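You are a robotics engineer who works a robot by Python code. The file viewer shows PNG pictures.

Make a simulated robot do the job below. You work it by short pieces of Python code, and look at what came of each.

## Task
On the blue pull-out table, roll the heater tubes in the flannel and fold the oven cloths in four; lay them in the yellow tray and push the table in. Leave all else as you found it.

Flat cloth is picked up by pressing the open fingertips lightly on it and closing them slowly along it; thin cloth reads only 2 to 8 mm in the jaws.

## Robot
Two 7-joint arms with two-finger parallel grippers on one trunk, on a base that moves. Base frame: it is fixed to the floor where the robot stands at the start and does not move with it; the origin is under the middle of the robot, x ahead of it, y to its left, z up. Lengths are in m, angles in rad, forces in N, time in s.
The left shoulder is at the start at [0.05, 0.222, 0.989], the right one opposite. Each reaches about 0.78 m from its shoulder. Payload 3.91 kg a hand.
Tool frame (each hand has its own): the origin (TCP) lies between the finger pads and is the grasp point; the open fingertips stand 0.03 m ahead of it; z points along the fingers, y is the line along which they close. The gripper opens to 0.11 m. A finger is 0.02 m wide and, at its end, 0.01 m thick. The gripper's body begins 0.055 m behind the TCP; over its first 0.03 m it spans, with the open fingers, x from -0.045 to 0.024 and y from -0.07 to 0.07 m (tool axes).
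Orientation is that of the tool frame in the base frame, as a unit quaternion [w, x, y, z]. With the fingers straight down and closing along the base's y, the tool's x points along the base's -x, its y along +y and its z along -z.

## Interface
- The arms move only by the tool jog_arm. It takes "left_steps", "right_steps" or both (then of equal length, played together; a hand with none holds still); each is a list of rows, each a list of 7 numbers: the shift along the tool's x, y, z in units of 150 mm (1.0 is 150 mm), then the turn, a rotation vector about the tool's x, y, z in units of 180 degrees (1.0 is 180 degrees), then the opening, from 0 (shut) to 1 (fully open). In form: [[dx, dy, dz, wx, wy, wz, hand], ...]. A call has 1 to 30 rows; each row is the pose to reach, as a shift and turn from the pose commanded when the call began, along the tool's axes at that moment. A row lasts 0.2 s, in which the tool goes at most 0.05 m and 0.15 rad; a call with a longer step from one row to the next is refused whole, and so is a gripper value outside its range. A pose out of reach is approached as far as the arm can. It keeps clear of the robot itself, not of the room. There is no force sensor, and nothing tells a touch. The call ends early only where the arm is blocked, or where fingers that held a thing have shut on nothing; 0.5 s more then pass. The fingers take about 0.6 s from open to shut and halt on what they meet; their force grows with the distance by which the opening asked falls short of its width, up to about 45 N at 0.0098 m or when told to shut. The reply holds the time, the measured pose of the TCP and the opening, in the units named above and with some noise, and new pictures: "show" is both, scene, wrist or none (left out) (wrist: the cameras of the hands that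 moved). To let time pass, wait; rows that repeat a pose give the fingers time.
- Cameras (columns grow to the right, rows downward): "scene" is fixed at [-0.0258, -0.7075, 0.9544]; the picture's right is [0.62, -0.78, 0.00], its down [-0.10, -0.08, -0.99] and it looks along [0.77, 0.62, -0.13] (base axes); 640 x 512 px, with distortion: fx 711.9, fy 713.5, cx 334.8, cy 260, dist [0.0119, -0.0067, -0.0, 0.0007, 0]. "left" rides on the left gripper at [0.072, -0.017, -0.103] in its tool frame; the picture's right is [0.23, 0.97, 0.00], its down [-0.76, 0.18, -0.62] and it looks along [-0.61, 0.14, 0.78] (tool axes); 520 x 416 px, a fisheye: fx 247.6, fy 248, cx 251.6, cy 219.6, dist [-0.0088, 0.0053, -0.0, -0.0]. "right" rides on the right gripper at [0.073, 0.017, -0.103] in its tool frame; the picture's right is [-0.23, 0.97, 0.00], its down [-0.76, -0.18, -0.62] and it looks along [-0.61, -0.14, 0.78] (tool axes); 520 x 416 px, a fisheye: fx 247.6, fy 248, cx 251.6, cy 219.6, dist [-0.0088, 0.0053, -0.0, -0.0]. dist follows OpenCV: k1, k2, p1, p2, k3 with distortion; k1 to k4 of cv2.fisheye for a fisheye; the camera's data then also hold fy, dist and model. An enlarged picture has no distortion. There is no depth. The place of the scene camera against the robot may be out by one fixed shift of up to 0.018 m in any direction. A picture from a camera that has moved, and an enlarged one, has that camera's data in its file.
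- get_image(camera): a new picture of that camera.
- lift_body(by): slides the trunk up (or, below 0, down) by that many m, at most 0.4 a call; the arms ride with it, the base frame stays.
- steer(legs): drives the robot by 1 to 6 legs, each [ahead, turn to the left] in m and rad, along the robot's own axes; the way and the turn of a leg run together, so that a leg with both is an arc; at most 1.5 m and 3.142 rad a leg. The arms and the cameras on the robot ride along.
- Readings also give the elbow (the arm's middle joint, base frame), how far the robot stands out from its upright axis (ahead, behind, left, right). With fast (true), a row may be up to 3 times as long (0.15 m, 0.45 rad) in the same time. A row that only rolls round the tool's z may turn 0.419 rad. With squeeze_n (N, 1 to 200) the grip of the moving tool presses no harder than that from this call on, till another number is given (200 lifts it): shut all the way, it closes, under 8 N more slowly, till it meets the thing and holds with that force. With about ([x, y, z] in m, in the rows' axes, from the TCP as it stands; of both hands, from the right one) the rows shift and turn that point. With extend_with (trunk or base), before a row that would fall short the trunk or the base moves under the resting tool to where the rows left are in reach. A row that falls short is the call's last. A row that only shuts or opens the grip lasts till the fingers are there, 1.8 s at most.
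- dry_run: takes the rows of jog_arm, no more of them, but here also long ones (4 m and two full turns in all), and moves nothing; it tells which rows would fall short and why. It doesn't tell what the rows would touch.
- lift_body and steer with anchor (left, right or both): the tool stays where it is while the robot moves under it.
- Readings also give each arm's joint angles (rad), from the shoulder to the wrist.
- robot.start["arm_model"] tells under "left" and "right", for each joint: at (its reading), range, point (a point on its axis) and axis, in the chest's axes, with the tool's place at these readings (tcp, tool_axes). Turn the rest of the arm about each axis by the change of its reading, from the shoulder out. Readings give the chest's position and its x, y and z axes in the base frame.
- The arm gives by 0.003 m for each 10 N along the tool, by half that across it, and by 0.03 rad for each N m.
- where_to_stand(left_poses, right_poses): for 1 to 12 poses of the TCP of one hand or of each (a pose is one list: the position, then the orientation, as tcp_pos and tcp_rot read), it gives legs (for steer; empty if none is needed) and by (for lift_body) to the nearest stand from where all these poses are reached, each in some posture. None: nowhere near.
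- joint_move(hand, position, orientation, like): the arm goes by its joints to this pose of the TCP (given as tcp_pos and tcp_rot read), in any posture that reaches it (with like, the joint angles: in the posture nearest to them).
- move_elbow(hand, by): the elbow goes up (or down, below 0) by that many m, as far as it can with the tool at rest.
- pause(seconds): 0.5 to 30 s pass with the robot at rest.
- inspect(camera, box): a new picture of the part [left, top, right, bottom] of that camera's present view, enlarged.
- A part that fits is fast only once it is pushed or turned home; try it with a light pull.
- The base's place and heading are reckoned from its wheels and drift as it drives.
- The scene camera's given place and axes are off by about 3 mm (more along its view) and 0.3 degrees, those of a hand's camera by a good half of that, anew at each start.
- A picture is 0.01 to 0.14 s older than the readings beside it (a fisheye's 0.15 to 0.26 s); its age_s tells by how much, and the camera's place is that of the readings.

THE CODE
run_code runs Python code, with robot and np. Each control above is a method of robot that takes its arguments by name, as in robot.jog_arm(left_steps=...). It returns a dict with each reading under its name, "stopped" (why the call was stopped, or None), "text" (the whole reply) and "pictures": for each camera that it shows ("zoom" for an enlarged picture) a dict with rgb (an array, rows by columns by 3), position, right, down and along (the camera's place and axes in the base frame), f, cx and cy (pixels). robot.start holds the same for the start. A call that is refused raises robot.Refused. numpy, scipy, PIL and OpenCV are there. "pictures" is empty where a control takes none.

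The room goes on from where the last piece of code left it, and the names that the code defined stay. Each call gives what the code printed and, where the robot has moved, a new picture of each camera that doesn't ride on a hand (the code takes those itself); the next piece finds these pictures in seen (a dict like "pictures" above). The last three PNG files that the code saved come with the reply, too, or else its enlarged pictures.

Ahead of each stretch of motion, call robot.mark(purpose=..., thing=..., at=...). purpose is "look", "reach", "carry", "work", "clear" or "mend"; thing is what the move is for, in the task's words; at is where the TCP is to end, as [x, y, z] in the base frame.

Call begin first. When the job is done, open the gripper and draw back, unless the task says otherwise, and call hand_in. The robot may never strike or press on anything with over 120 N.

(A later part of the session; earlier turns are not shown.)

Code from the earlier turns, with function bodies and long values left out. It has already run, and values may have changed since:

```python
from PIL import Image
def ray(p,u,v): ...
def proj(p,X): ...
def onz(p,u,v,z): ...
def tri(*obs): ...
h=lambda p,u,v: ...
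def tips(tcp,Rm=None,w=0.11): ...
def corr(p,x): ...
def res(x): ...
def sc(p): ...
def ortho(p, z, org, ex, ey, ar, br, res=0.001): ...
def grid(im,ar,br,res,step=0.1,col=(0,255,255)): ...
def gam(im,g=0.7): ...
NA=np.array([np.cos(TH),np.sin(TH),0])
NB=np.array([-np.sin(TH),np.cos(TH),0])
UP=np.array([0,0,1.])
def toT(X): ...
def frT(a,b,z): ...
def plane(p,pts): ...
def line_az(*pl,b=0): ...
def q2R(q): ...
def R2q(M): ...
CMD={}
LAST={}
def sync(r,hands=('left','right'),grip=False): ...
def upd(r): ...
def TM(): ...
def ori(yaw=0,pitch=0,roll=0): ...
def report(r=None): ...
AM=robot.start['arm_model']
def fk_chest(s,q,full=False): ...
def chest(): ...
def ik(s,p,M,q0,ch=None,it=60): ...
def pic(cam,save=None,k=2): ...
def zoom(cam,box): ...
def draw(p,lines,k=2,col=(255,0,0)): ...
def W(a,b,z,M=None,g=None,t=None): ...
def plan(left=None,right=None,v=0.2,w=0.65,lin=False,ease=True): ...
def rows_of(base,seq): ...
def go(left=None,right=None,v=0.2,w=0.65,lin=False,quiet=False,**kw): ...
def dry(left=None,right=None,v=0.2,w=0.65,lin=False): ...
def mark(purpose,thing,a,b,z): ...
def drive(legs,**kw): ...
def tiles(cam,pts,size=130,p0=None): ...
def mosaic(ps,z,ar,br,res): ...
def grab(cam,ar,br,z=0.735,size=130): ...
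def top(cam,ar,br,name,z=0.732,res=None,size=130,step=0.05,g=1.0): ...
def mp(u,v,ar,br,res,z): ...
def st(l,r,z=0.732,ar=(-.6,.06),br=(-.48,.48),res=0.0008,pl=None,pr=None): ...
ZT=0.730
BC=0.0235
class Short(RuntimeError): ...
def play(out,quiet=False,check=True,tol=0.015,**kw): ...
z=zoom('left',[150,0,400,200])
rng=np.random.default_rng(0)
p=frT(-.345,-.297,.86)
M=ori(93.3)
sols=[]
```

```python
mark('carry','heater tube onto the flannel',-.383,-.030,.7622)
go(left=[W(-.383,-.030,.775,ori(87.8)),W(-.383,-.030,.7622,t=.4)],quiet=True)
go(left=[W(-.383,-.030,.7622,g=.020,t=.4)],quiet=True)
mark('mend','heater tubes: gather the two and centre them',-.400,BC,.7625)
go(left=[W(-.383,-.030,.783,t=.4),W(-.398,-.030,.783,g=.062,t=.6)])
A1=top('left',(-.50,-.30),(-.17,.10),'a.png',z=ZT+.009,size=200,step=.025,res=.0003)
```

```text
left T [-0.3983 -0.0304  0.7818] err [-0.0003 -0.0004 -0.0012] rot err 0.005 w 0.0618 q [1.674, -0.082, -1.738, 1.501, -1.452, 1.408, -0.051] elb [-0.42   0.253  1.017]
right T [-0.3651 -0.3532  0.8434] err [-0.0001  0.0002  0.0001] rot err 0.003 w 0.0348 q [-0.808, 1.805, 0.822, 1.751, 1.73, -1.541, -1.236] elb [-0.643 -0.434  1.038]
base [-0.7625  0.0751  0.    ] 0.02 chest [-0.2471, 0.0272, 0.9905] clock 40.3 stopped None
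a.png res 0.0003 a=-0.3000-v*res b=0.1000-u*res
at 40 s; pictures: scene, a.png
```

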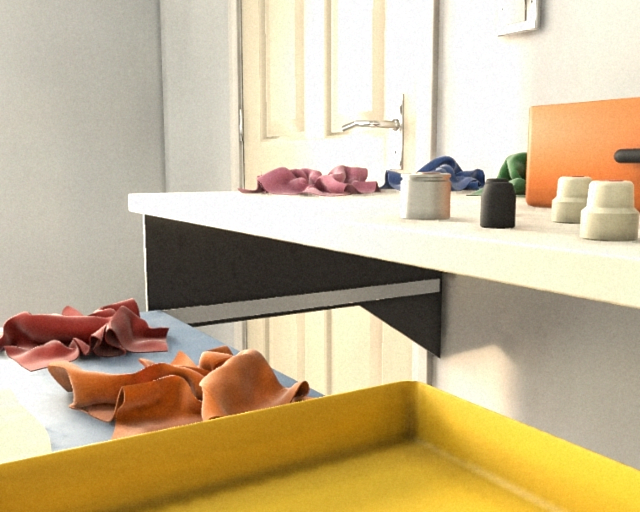

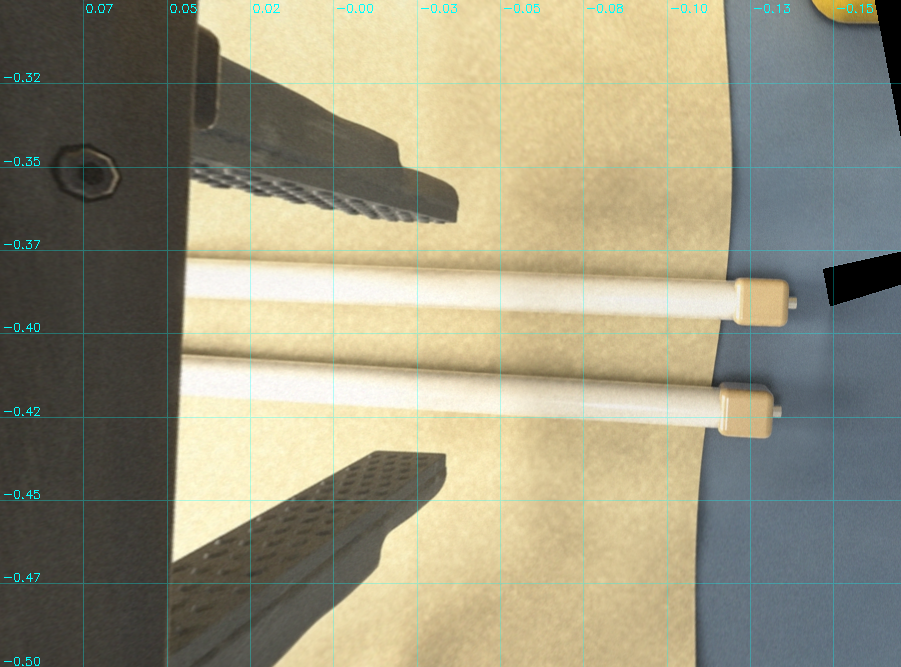

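```python
go(left=[W(-.4015,-.030,.7640,t=.4)],quiet=True)
go(left=[W(-.4015,-.030,.7640,g=.024,t=1.0),W(-.4015,-.030,.7640,g=.018,t=.4)],squeeze_n=10)
assert 0.024<LAST['left_gripper_width']<0.034
go(left=[W(-.4015,-.028,.774,t=.4),W(-.400,BC,.774,ori(89.3),t=.6),W(-.400,BC+.001,.7638,t=.4)])
mark('clear','heater tubes',-.42,.20,.85)
go(left=[W(-.400,BC+.001,.7638,g=.042,t=.4),W(-.400,BC+.001,.80,t=.4),W(-.43,.20,.86,g=.04)])
A1=top('left',(-.53,-.28),(-.15,.20),'a.png',z=ZT+.009,size=200,step=.025,res=.0004)
```

```text
left T [-0.4021 -0.0303  0.7631] err [-0.0006 -0.0003 -0.0009] rot err 0.005 w 0.0286 q [1.642, -0.087, -1.766, 1.508, -1.482, 1.379, -0.035] elb [-0.419  0.252  1.008]
right T [-0.365  -0.3532  0.8434] err [0.     0.0002 0.0001] rot err 0.003 w 0.0348 q [-0.808, 1.805, 0.822, 1.752, 1.728, -1.541, -1.236] elb [-0.643 -0.434  1.038]
base [-0.7624  0.0751  0.    ] 0.02 chest [-0.247, 0.0272, 0.9905] clock 58.2 stopped None
left T [-0.3996  0.0247  0.7631] err [ 0.0004  0.0002 -0.0007] rot err 0.01 w 0.0286 q [1.658, 0.096, -1.782, 1.695, -1.506, 1.361, -0.01] elb [-0.416  0.307  1.012]
right T [-0.3651 -0.3532  0.8434] err [-0.0001  0.0002  0.0001] rot err 0.003 w 0.0348 q [-0.808, 1.805, 0.822, 1.752, 1.728, -1.541, -1.236] elb [-0.643 -0.434  1.038]
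base [-0.7624  0.0751  0.    ] 0.02 chest [-0.2471, 0.0272, 0.9906] clock 60.4 stopped None
left T [-0.4289  0.1998  0.8596] err [ 0.0011 -0.0002 -0.0004] rot err 0.006 w 0.0418 q [1.873, 0.735, -1.674, 2.18, -1.33, 1.527, -0.162] elb [-0.489  0.482  1.057]
right T [-0.3651 -0.3534  0.8433] err [0. 0. 0.] rot err 0.003 w 0.0348 q [-0.806, 1.805, 0.824, 1.751, 1.73, -1.545, -1.236] elb [-0.643 -0.434  1.038]
base [-0.7625  0.0751  0.    ] 0.02 chest [-0.247, 0.027, 0.9898] clock 63.7 stopped None
a.png res 0.0004 a=-0.2800-v*res b=0.2000-u*res
at 64 s; pictures: scene, a.png
```

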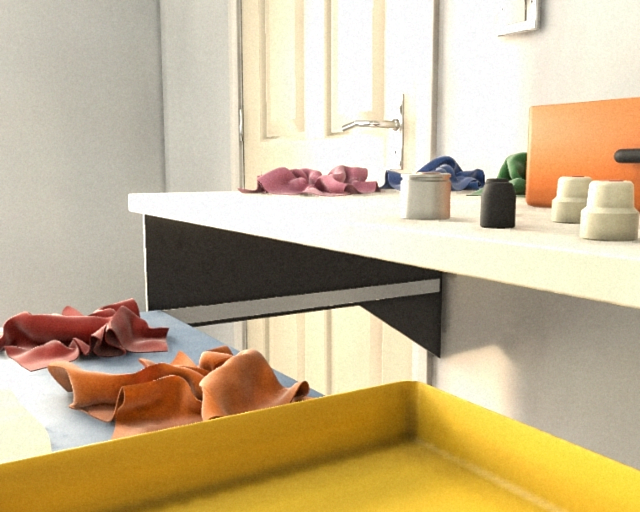

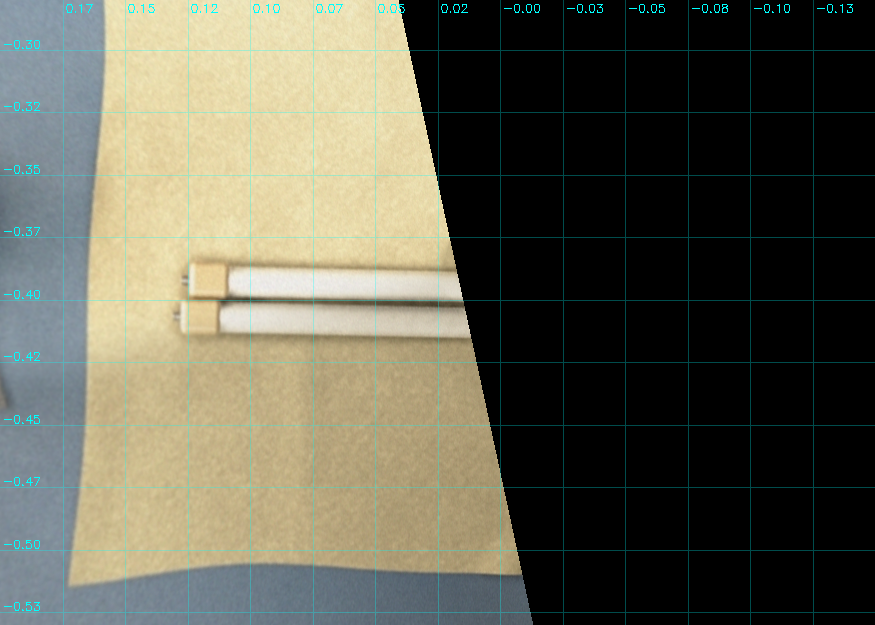

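```python
p=frT(-.345,-.297,.86); M=ori(93.3)
qg,e=ik('right',p,M,[1.78,1.25,-1.63,1.77,1.66,-1.69,-1.1]); print(qg,e)
q0=np.array(LAST['right_joint angles']); c,Rc=chest()
for t in np.linspace(0,1,11):
    P_,Mm,pts,_=fk_chest('right',q0+(qg-q0)*t,True); print(round(t,1),toT(c+Rc@P_).round(3),toT(c+Rc@pts[3]).round(3))
```

```text
[ 1.782   1.25   -1.6292  1.7729  1.6645 -1.6966 -1.0997] 9.50763645384922e-06
0.0 [-0.365 -0.353  0.844] [-0.643 -0.434  1.038]
0.1 [-0.381 -0.378  0.847] [-0.665 -0.439  1.035]
0.2 [-0.395 -0.393  0.844] [-0.682 -0.442  1.026]
0.3 [-0.403 -0.396  0.836] [-0.692 -0.445  1.011]
0.4 [-0.405 -0.39   0.826] [-0.693 -0.445  0.995]
0.5 [-0.4   -0.375  0.818] [-0.686 -0.445  0.98 ]
0.6 [-0.39  -0.356  0.815] [-0.672 -0.443  0.97 ]
0.7 [-0.378 -0.335  0.817] [-0.654 -0.439  0.967]
0.8 [-0.365 -0.316  0.826] [-0.634 -0.435  0.974]
0.9 [-0.354 -0.302  0.84 ] [-0.615 -0.43   0.989]
1.0 [-0.345 -0.297  0.86 ] [-0.602 -0.424  1.012]
at 64 s; pictures: none, as the robot has not moved
```

```python
mark('reach','third heater tube',-.346,-.296,.7612)
r=robot.joint_move(hand='right',position=[float(v) for v in p],orientation=R2q(M),like=[float(v) for v in qg]); upd(r); print(r['stopped'])
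sync(r,['right']); report()
go(right=[W(-.346,-.296,.785,ori(93.2)),W(-.346,-.296,.7618,t=.4)])
go(right=[W(-.346,-.296,.7618,g=0)],squeeze_n=10)
assert 0.011<LAST['right_gripper_width']<0.017
mark('carry','heater tube onto the other two',-.400,BC,.777)
go(right=[W(-.350,-.29,.80,t=.6),W(-.395,-.05,.805,ori(89.3)),W(-.400,BC,.79,t=.6)])
B1=top('right',(-.48,-.32),(-.15,.10),'a.png',z=ZT+.016,size=200,step=.025,res=.0003); pr=pic('right','b.png'); pl=pic('left','c.png')
```

```text
None
left T [-0.429   0.1994  0.86  ] err [ 0.001  -0.0006 -0.    ] rot err 0.006 w 0.0418 q [1.873, 0.73, -1.67, 2.175, -1.326, 1.532, -0.161] elb [-0.489  0.481  1.057]
right T [-0.3448 -0.2968  0.8601] err [0. 0. 0.] rot err 0.0 w 0.0348 q [1.717, 1.251, -1.55, 1.773, 1.648, -1.716, -1.096] elb [-0.601 -0.424  1.006]
base [-0.7625  0.0751  0.    ] 0.02 chest [-0.2472, 0.0272, 0.9892] clock 69.0 stopped None
left T [-0.4289  0.1994  0.8598] err [ 0.0011 -0.0006 -0.0002] rot err 0.006 w 0.0418 q [1.873, 0.73, -1.672, 2.176, -1.326, 1.532, -0.159] elb [-0.489  0.481  1.057]
right T [-0.3458 -0.2962  0.7616] err [ 0.0002 -0.0002 -0.0002] rot err 0.0 w 0.0348 q [1.508, 1.26, -1.62, 1.789, 1.529, -1.471, -1.093] elb [-0.603 -0.425  0.981]
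base [-0.7625  0.0751  0.    ] 0.02 chest [-0.2471, 0.0272, 0.9892] clock 70.1 stopped None
left T [-0.4289  0.1994  0.8598] err [ 0.0011 -0.0006 -0.0002] rot err 0.006 w 0.0418 q [1.873, 0.73, -1.67, 2.176, -1.326, 1.532, -0.159] elb [-0.489  0.481  1.057]
right T [-0.3459 -0.2962  0.7614] err [ 0.0001 -0.0002 -0.0004] rot err 0.0 w 0.0139 q [1.508, 1.26, -1.618, 1.791, 1.529, -1.47, -1.093] elb [-0.603 -0.425  0.981]
base [-0.7624  0.0751  0.    ] 0.02 chest [-0.247, 0.0272, 0.9892] clock 71.8 stopped None
left T [-0.4288  0.1993  0.8599] err [ 0.0012 -0.0007 -0.0001] rot err 0.006 w 0.0418 q [1.873, 0.73, -1.67, 2.175, -1.326, 1.532, -0.159] elb [-0.489  0.481  1.057]
right T [-0.4011  0.0234  0.7894] err [-0.0011 -0.0001 -0.0006] rot err 0.006 w 0.0139 q [1.587, 0.463, -1.621, 1.97, 1.573, -1.527, -0.051] elb [-0.437 -0.262  0.992]
base [-0.7625  0.0751  0.    ] 0.02 chest [-0.2471, 0.0271, 0.9891] clock 74.9 stopped None
a.png res 0.0003 a=-0.3200-v*res b=0.1000-u*res
at 75 s; pictures: scene, a.png, b.png, c.png
```

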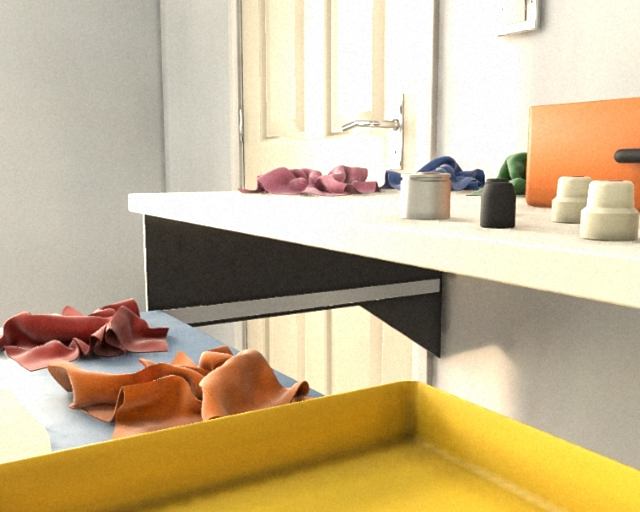

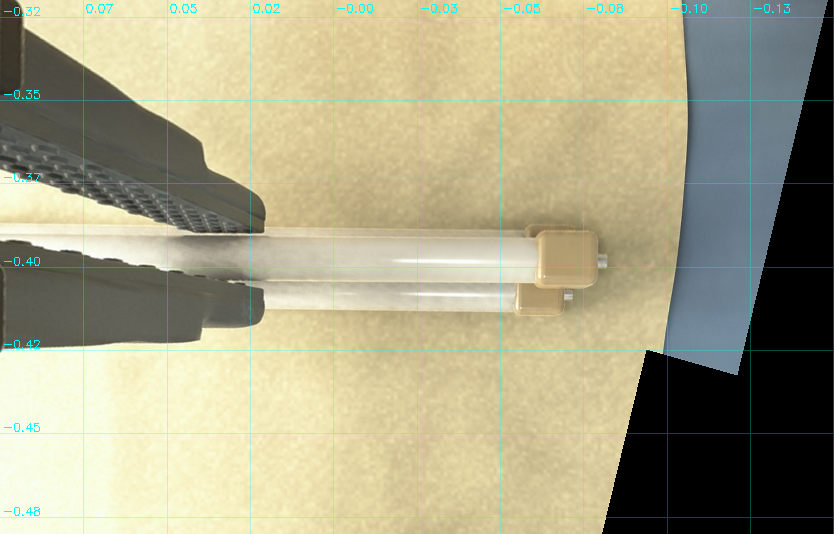

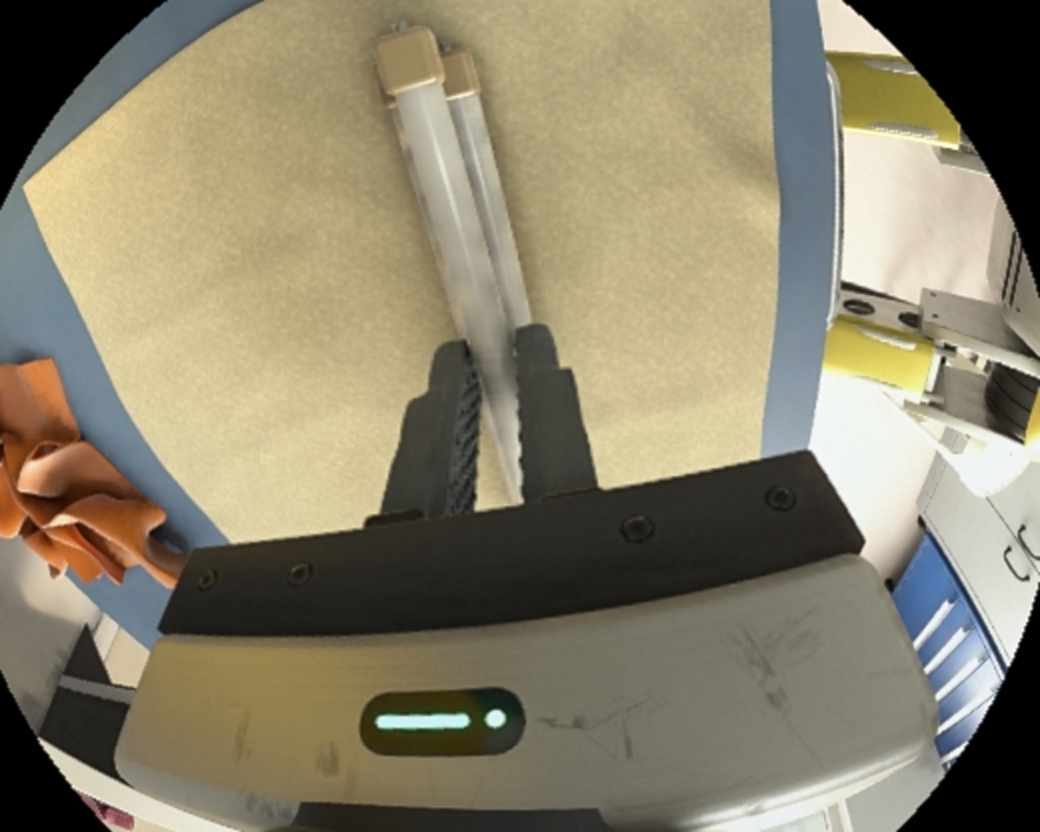

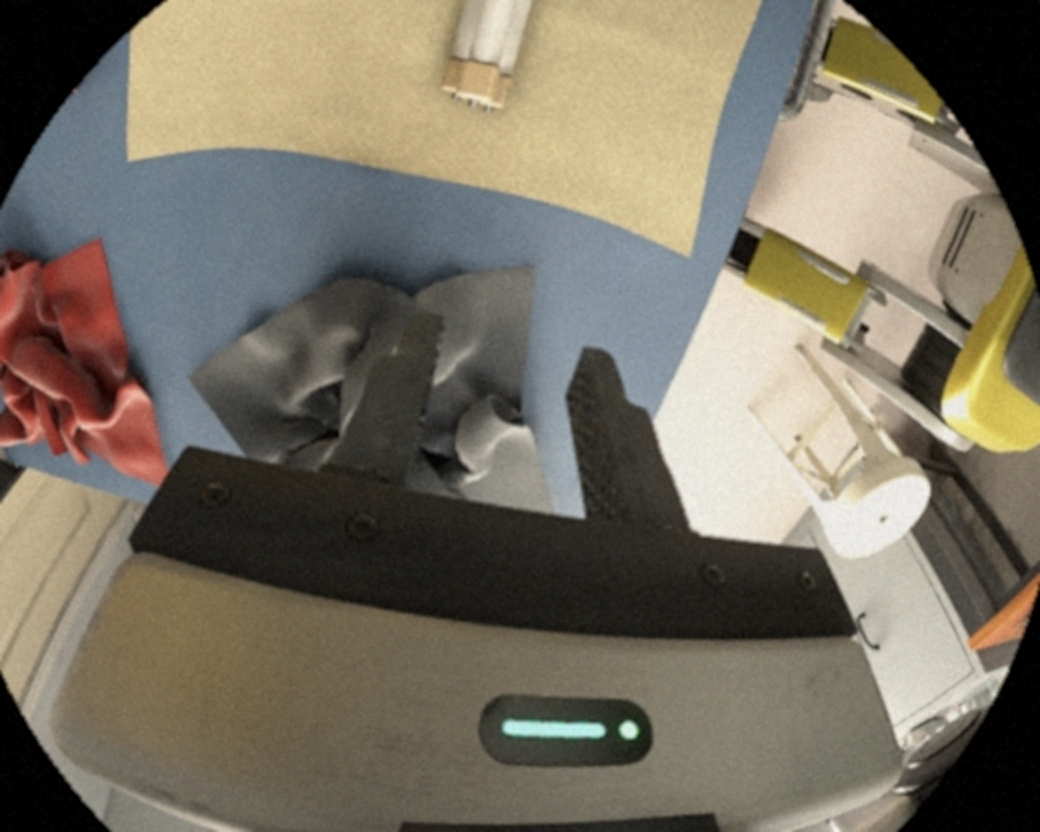

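```python
go(right=[W(-.3998,BC+.001,.7778,t=.6)])
mark('clear','heater tube',-.40,BC,.80)
go(right=[W(-.3998,BC+.001,.7778,g=.028,t=.4)],quiet=True)
mark('reach','near edge of the flannel',-.488,-.075,.76)
go(right=[W(-.3998,BC,.805,t=.4),W(-.488,-.075,.795,ori(90))],left=[None,W(-.488,.132,.795,ori(90),.028)])
A1=top('left',(-.55,-.35),(-.05,.20),'a.png',z=ZT+.002,size=200,step=.025,res=.0003);B1=top('right',(-.55,-.35),(-.20,.05),'b.png',z=ZT+.002,size=200,step=.025,res=.0003); pr=pic('right','c.png')
```

```text
left T [-0.4289  0.1994  0.8598] err [ 0.0011 -0.0006 -0.0002] rot err 0.006 w 0.0418 q [1.873, 0.73, -1.67, 2.176, -1.326, 1.532, -0.159] elb [-0.489  0.481  1.057]
right T [-0.4005  0.024   0.7782] err [-0.0007 -0.0005  0.0004] rot err 0.005 w 0.0139 q [1.564, 0.461, -1.635, 1.967, 1.545, -1.51, -0.052] elb [-0.437 -0.262  0.986]
base [-0.7624  0.0751  0.    ] 0.02 chest [-0.247, 0.0271, 0.9891] clock 75.7 stopped None
left T [-0.4879  0.132   0.7945] err [ 0.0001 -0.     -0.0005] rot err 0.01 w 0.0295 q [1.751, 0.456, -1.758, 2.281, -1.515, 1.393, 0.227] elb [-0.442  0.41   1.037]
right T [-0.4888 -0.0751  0.7948] err [-0.0008 -0.0001 -0.0002] rot err 0.004 w 0.0279 q [1.592, 0.88, -1.62, 2.452, 1.557, -1.536, 0.005] elb [-0.507 -0.364  0.994]
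base [-0.7624  0.0751  0.    ] 0.02 chest [-0.2468, 0.0274, 0.991] clock 78.6 stopped None
a.png res 0.0003 a=-0.3500-v*res b=0.2000-u*res
b.png res 0.0003 a=-0.3500-v*res b=0.0500-u*res
at 79 s; pictures: scene, a.png, b.png, c.png
```

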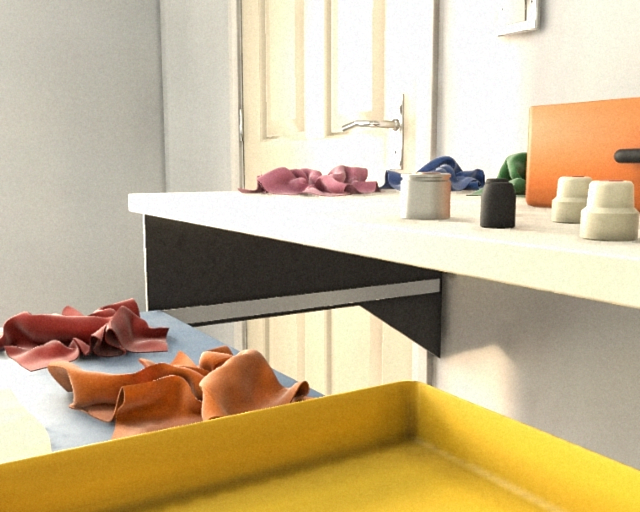

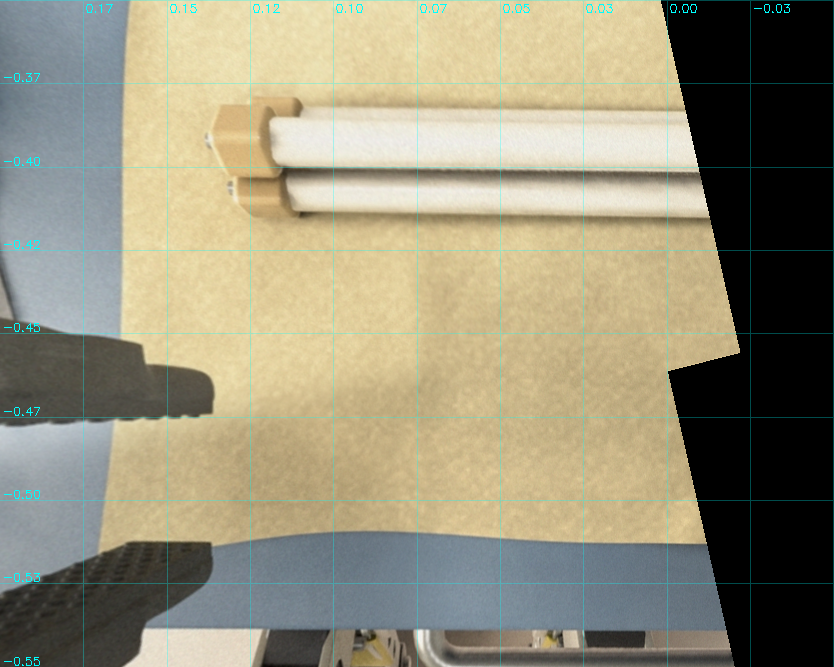

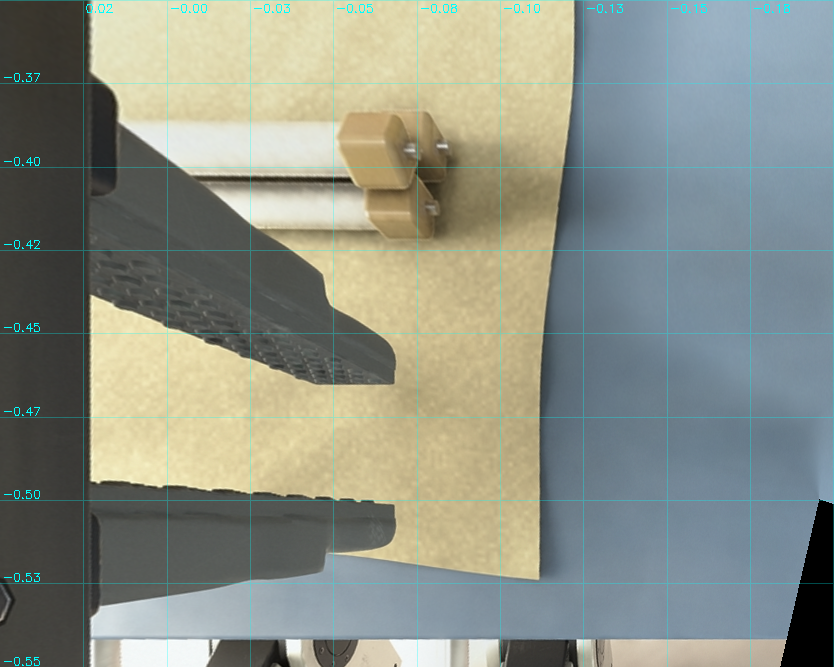

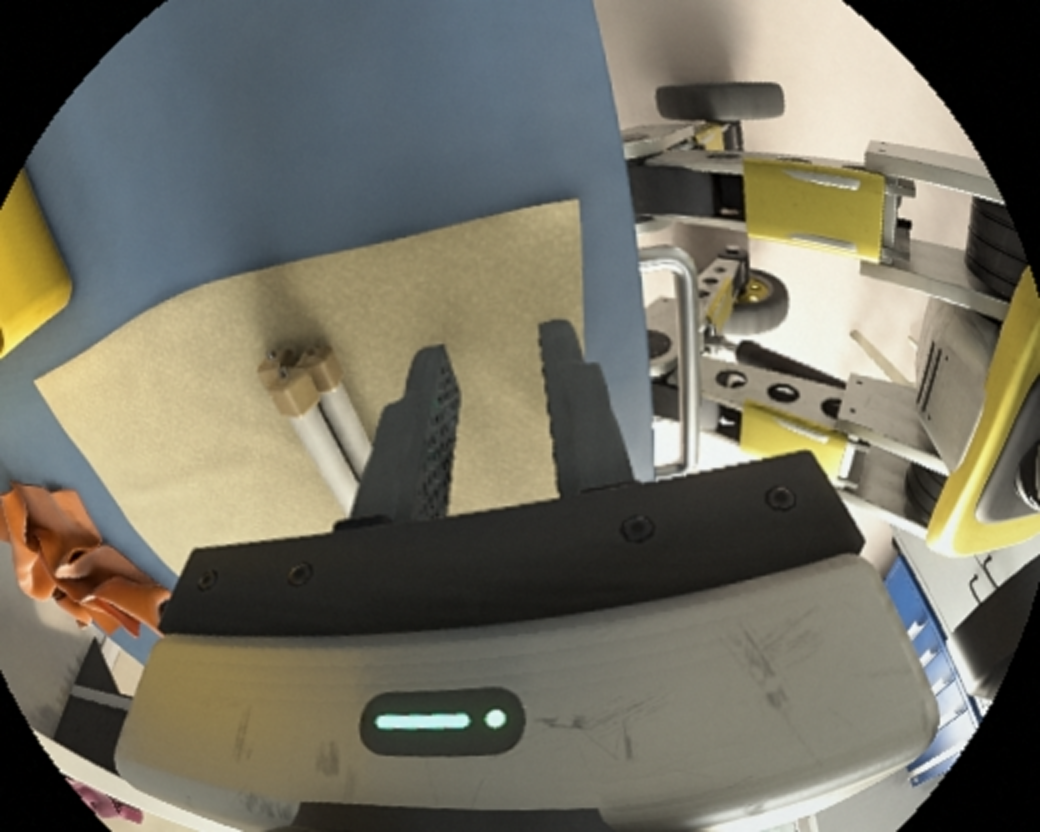

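```python
def Wd(s,da=0,db=0,dz=0,M=None,g=None,t=None):
    x=toT(CMD[s][0]); return W(x[0]+da,x[1]+db,x[2]+dz,M,g,t)
def pinch(shift,sq=15,step=0.004,dz=0.0):
    """shift: {hand:(da,db)} travel of the TCP while the fingers close"""
    n=int(max(np.ceil(CMD[s][2]*0.11/step-0.3) for s in shift))
    out={}
    for s,d in shift.items():
        p0,M,g0=CMD[s]; seq=[]
        for i in range(1,n+1):
            f=i/n; seq.append([p0+f*(d[0]*NA+d[1]*NB+dz*UP),M,g0*(1-f)])
        seq+= [seq[-1]]*1
        out[s]=seq
    return play(out,squeeze_n=sq)
go(left=[W(-.493,.132,.7590,t=.6)],right=[W(-.4975,-.075,.7590,t=.6)])
mark('work','pinch the near edge of the flannel',-.485,-.075,.759)
pinch({'left':(.011,0),'right':(.011,0)})
pl=pic('left','a.png'); pr=pic('right','b.png')
```

```text
left T [-0.4931  0.132   0.7611] err [-0.0001 -0.      0.0021] rot err 0.008 w 0.0264 q [1.679, 0.442, -1.827, 2.29, -1.637, 1.351, 0.264] elb [-0.438  0.407  1.016]
right T [-0.498  -0.0752  0.7611] err [-0.0005 -0.0002  0.0021] rot err 0.002 w 0.0279 q [1.504, 0.876, -1.691, 2.471, 1.412, -1.496, 0.035] elb [-0.507 -0.363  0.975]
base [-0.7624  0.0751  0.    ] 0.02 chest [-0.2474, 0.0274, 0.9911] clock 79.9 stopped None
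left T [-0.482   0.1314  0.7612] err [ 0.     -0.0006  0.0022] rot err 0.005 w 0.002 q [1.677, 0.449, -1.826, 2.25, -1.623, 1.351, 0.22] elb [-0.438  0.409  1.015]
right T [-0.4879 -0.0749  0.7612] err [-0.0014  0.0001  0.0022] rot err 0.005 w 0.002 q [1.506, 0.867, -1.686, 2.431, 1.424, -1.497, -0.002] elb [-0.506 -0.361  0.975]
base [-0.7624  0.0751  0.    ] 0.02 chest [-0.2476, 0.0274, 0.991] clock 82.4 stopped None
at 82 s; pictures: scene, a.png, b.png
```

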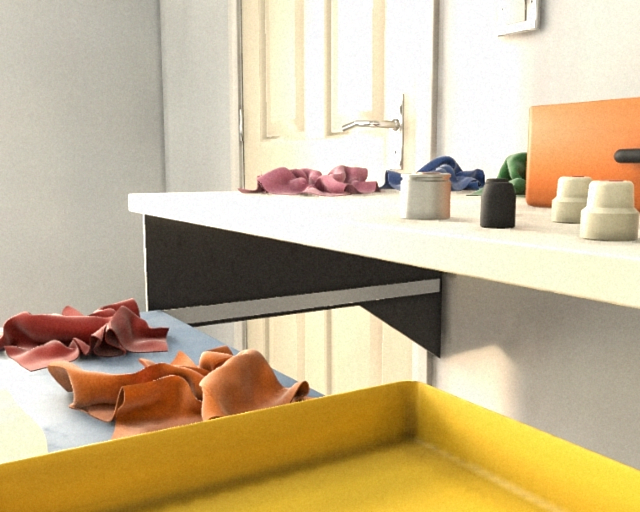

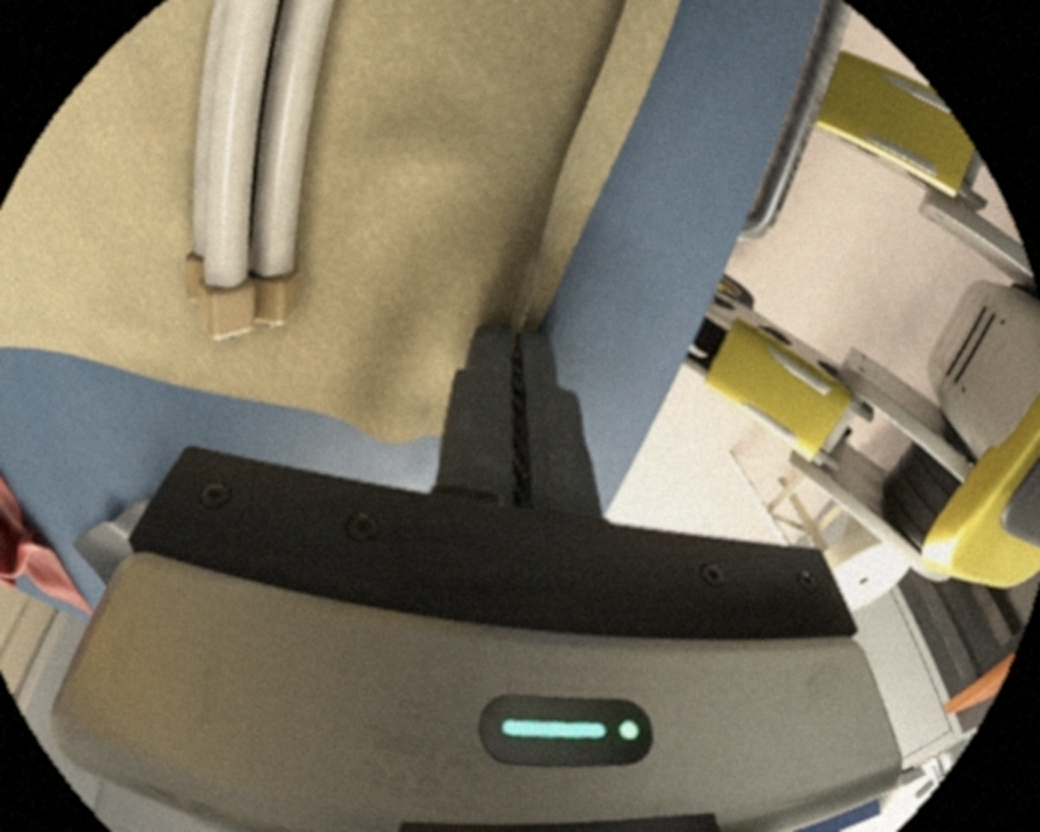

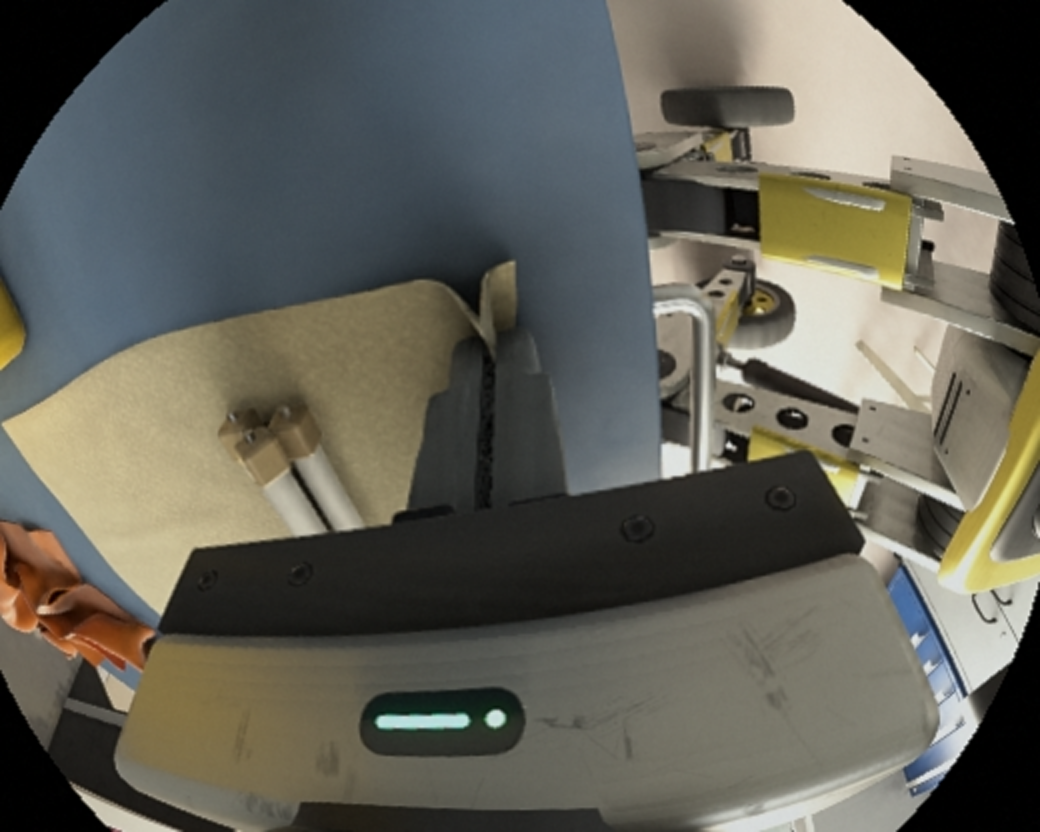

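```python
def WP(a,b,z,M,g=None,t=None):
    """waypoint given by the fingertips' place"""
    return dict(p=frT(a,b,z)-0.03*M[:,2],M=M,g=g,t=t)
arcL=[(-.476,.752,-5),(-.456,.779,-15),(-.425,.793,-25),(-.396,.790,-34),(-.379,.773,-40),(-.375,.762,-42)]
arcR=[(-.481,.753,-5),(-.459,.782,-15),(-.425,.797,-25),(-.394,.793,-34),(-.376,.773,-40),(-.372,.760,-42)]
wl=[WP(a,.131,z,ori(90,p),t=.4) for a,z,p in arcL]; wr=[WP(a,-.075,z,ori(90,p),t=.4) for a,z,p in arcR]
dry(left=wl,right=wr)
mark('work','roll the near edge of the flannel over the heater tubes',-.352,-.075,.782)
go(left=wl,right=wr)
pl=pic('left','a.png'); pr=pic('right','b.png')
z=zoom('right',[130,90,330,270]); Image.fromarray(z['rgb']).resize((1040,1040)).save('c.png')
```

```text
DRY 12 rows: every row is in reach
left T [-0.3545  0.1303  0.7836] err [ 0.0004 -0.0007 -0.0007] rot err 0.005 w 0.002 q [1.52, 0.209, -1.724, 1.114, -0.967, 1.861, -0.634] elb [-0.419  0.341  0.973]
right T [-0.353  -0.0752  0.7818] err [-0.0011 -0.0002 -0.0005] rot err 0.007 w 0.002 q [1.555, 0.457, -1.782, 1.253, 2.152, -1.885, -0.75] elb [-0.437 -0.261  0.982]
base [-0.7624  0.0751  0.    ] 0.02 chest [-0.2471, 0.0272, 0.9906] clock 85.3 stopped None
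at 85 s; pictures: scene, a.png, b.png, c.png
```

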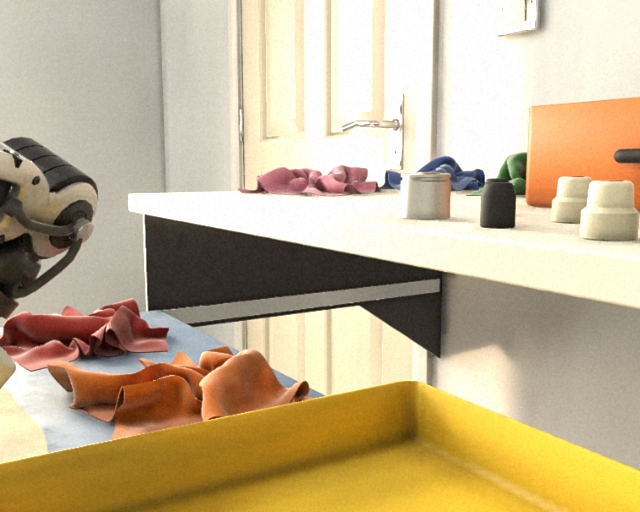

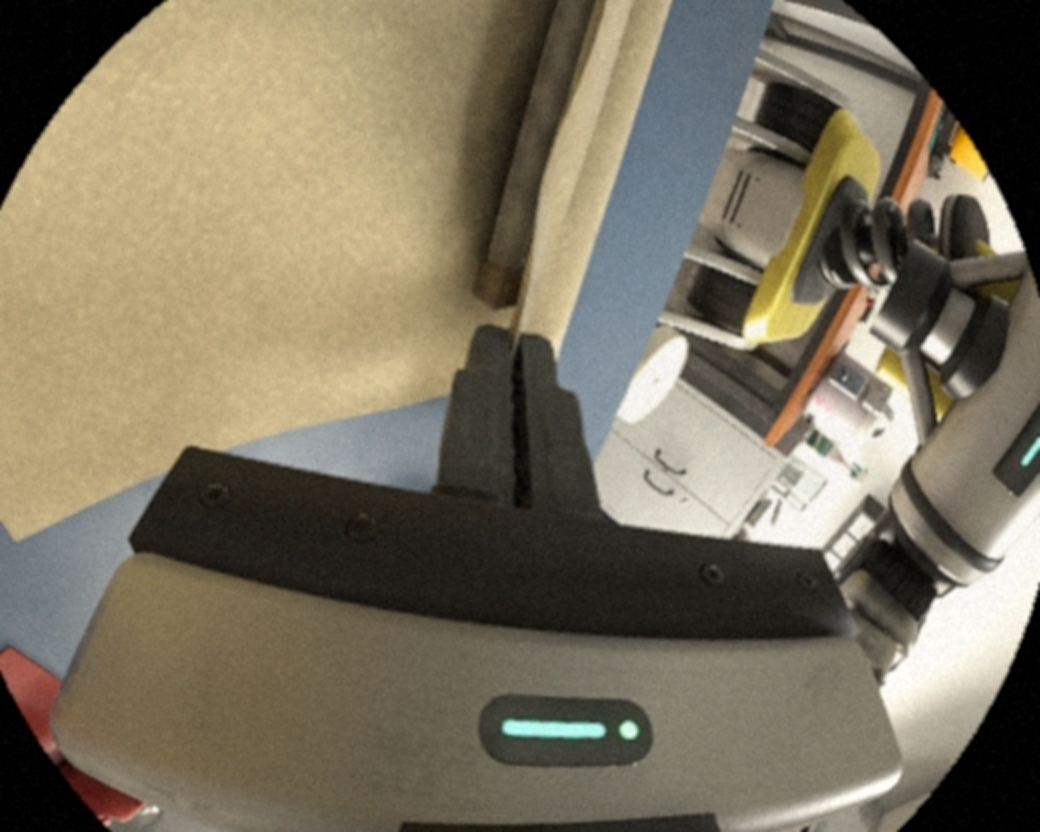

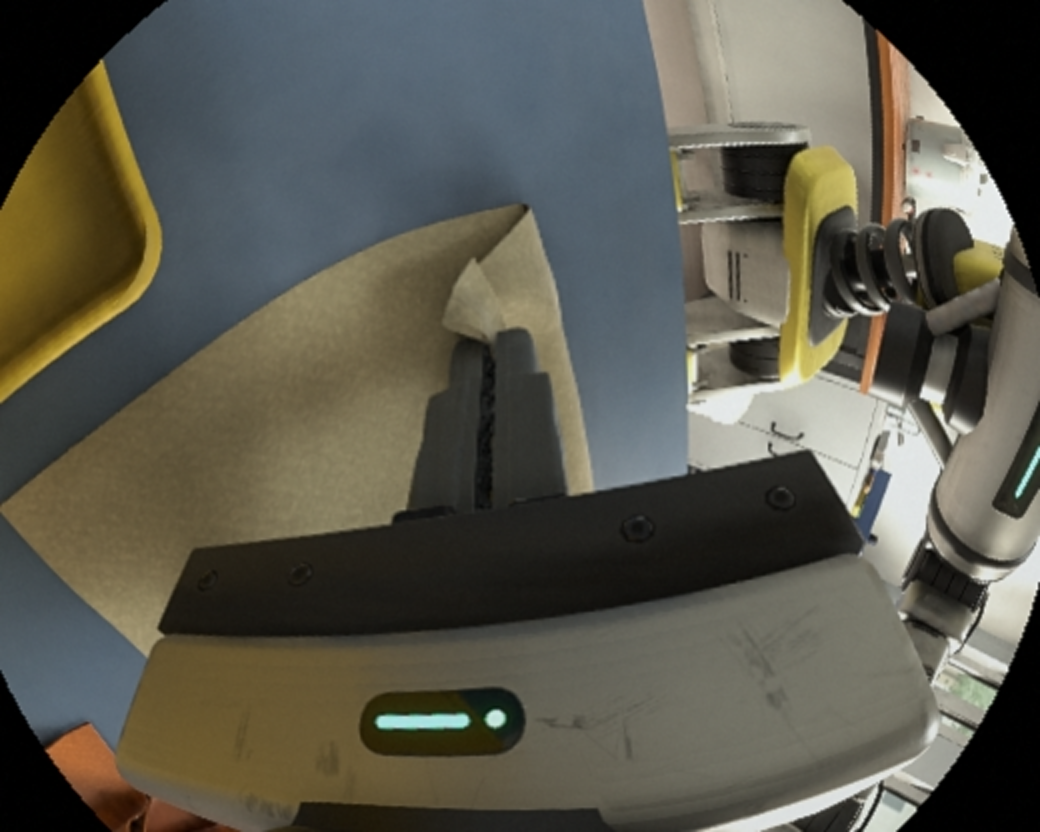

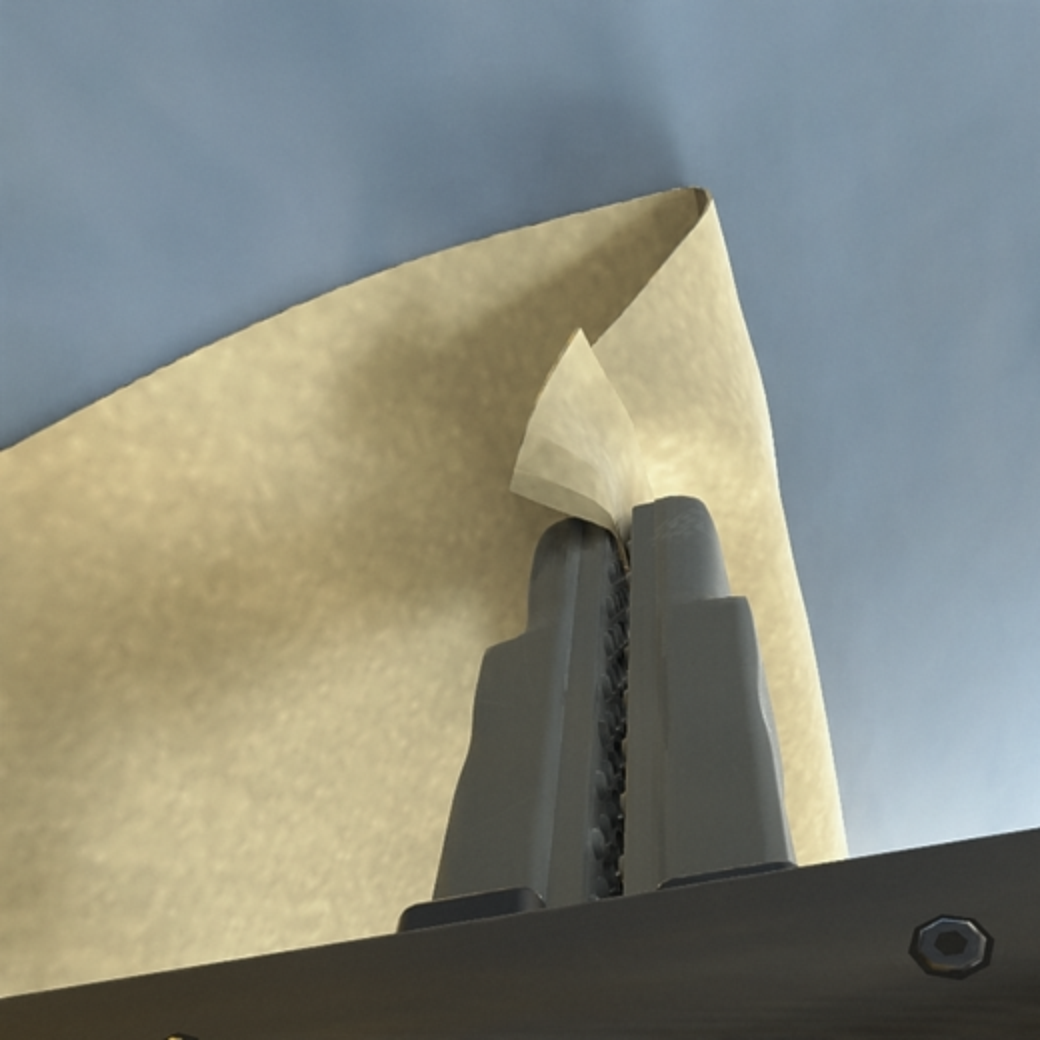

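```python
mark('clear','near edge of the flannel',-.30,-.075,.80)
wl=[WP(-.373,.131,.760,ori(90,-42),g=.018,t=.4),WP(-.345,.131,.757,ori(90,-30),t=.6),W(-.30,.131,.81,ori(90,0),.028)]
wr=[WP(-.370,-.075,.758,ori(90,-42),g=.018,t=.4),WP(-.342,-.075,.757,ori(90,-30),t=.6),W(-.30,-.075,.81,ori(90,0),.028)]
go(left=wl,right=wr)
A1=top('left',(-.48,-.18),(-.08,.22),'a.png',z=ZT+.002,size=200,step=.025,res=.0003);B1=top('right',(-.48,-.18),(-.20,.10),'b.png',z=ZT+.002,size=200,step=.025,res=.0003); pr=pic('right','c.png')
```

```text
left T [-0.2991  0.1307  0.8091] err [ 0.0009 -0.0003 -0.0009] rot err 0.004 w 0.0279 q [1.728, 0.363, -1.751, 1.545, -1.417, 1.456, -0.414] elb [-0.431  0.385  1.03 ]
right T [-0.3001 -0.075   0.81  ] err [-0.0001  0.      0.    ] rot err 0.004 w 0.0279 q [1.744, 0.642, -1.766, 1.689, 1.695, -1.466, -0.546] elb [-0.465 -0.31   1.028]
base [-0.7624  0.0751  0.    ] 0.02 chest [-0.2469, 0.0272, 0.989] clock 87.9 stopped None
a.png res 0.0003 a=-0.1800-v*res b=0.2200-u*res
b.png res 0.0003 a=-0.1800-v*res b=0.1000-u*res
at 88 s; pictures: scene, a.png, b.png, c.png
```

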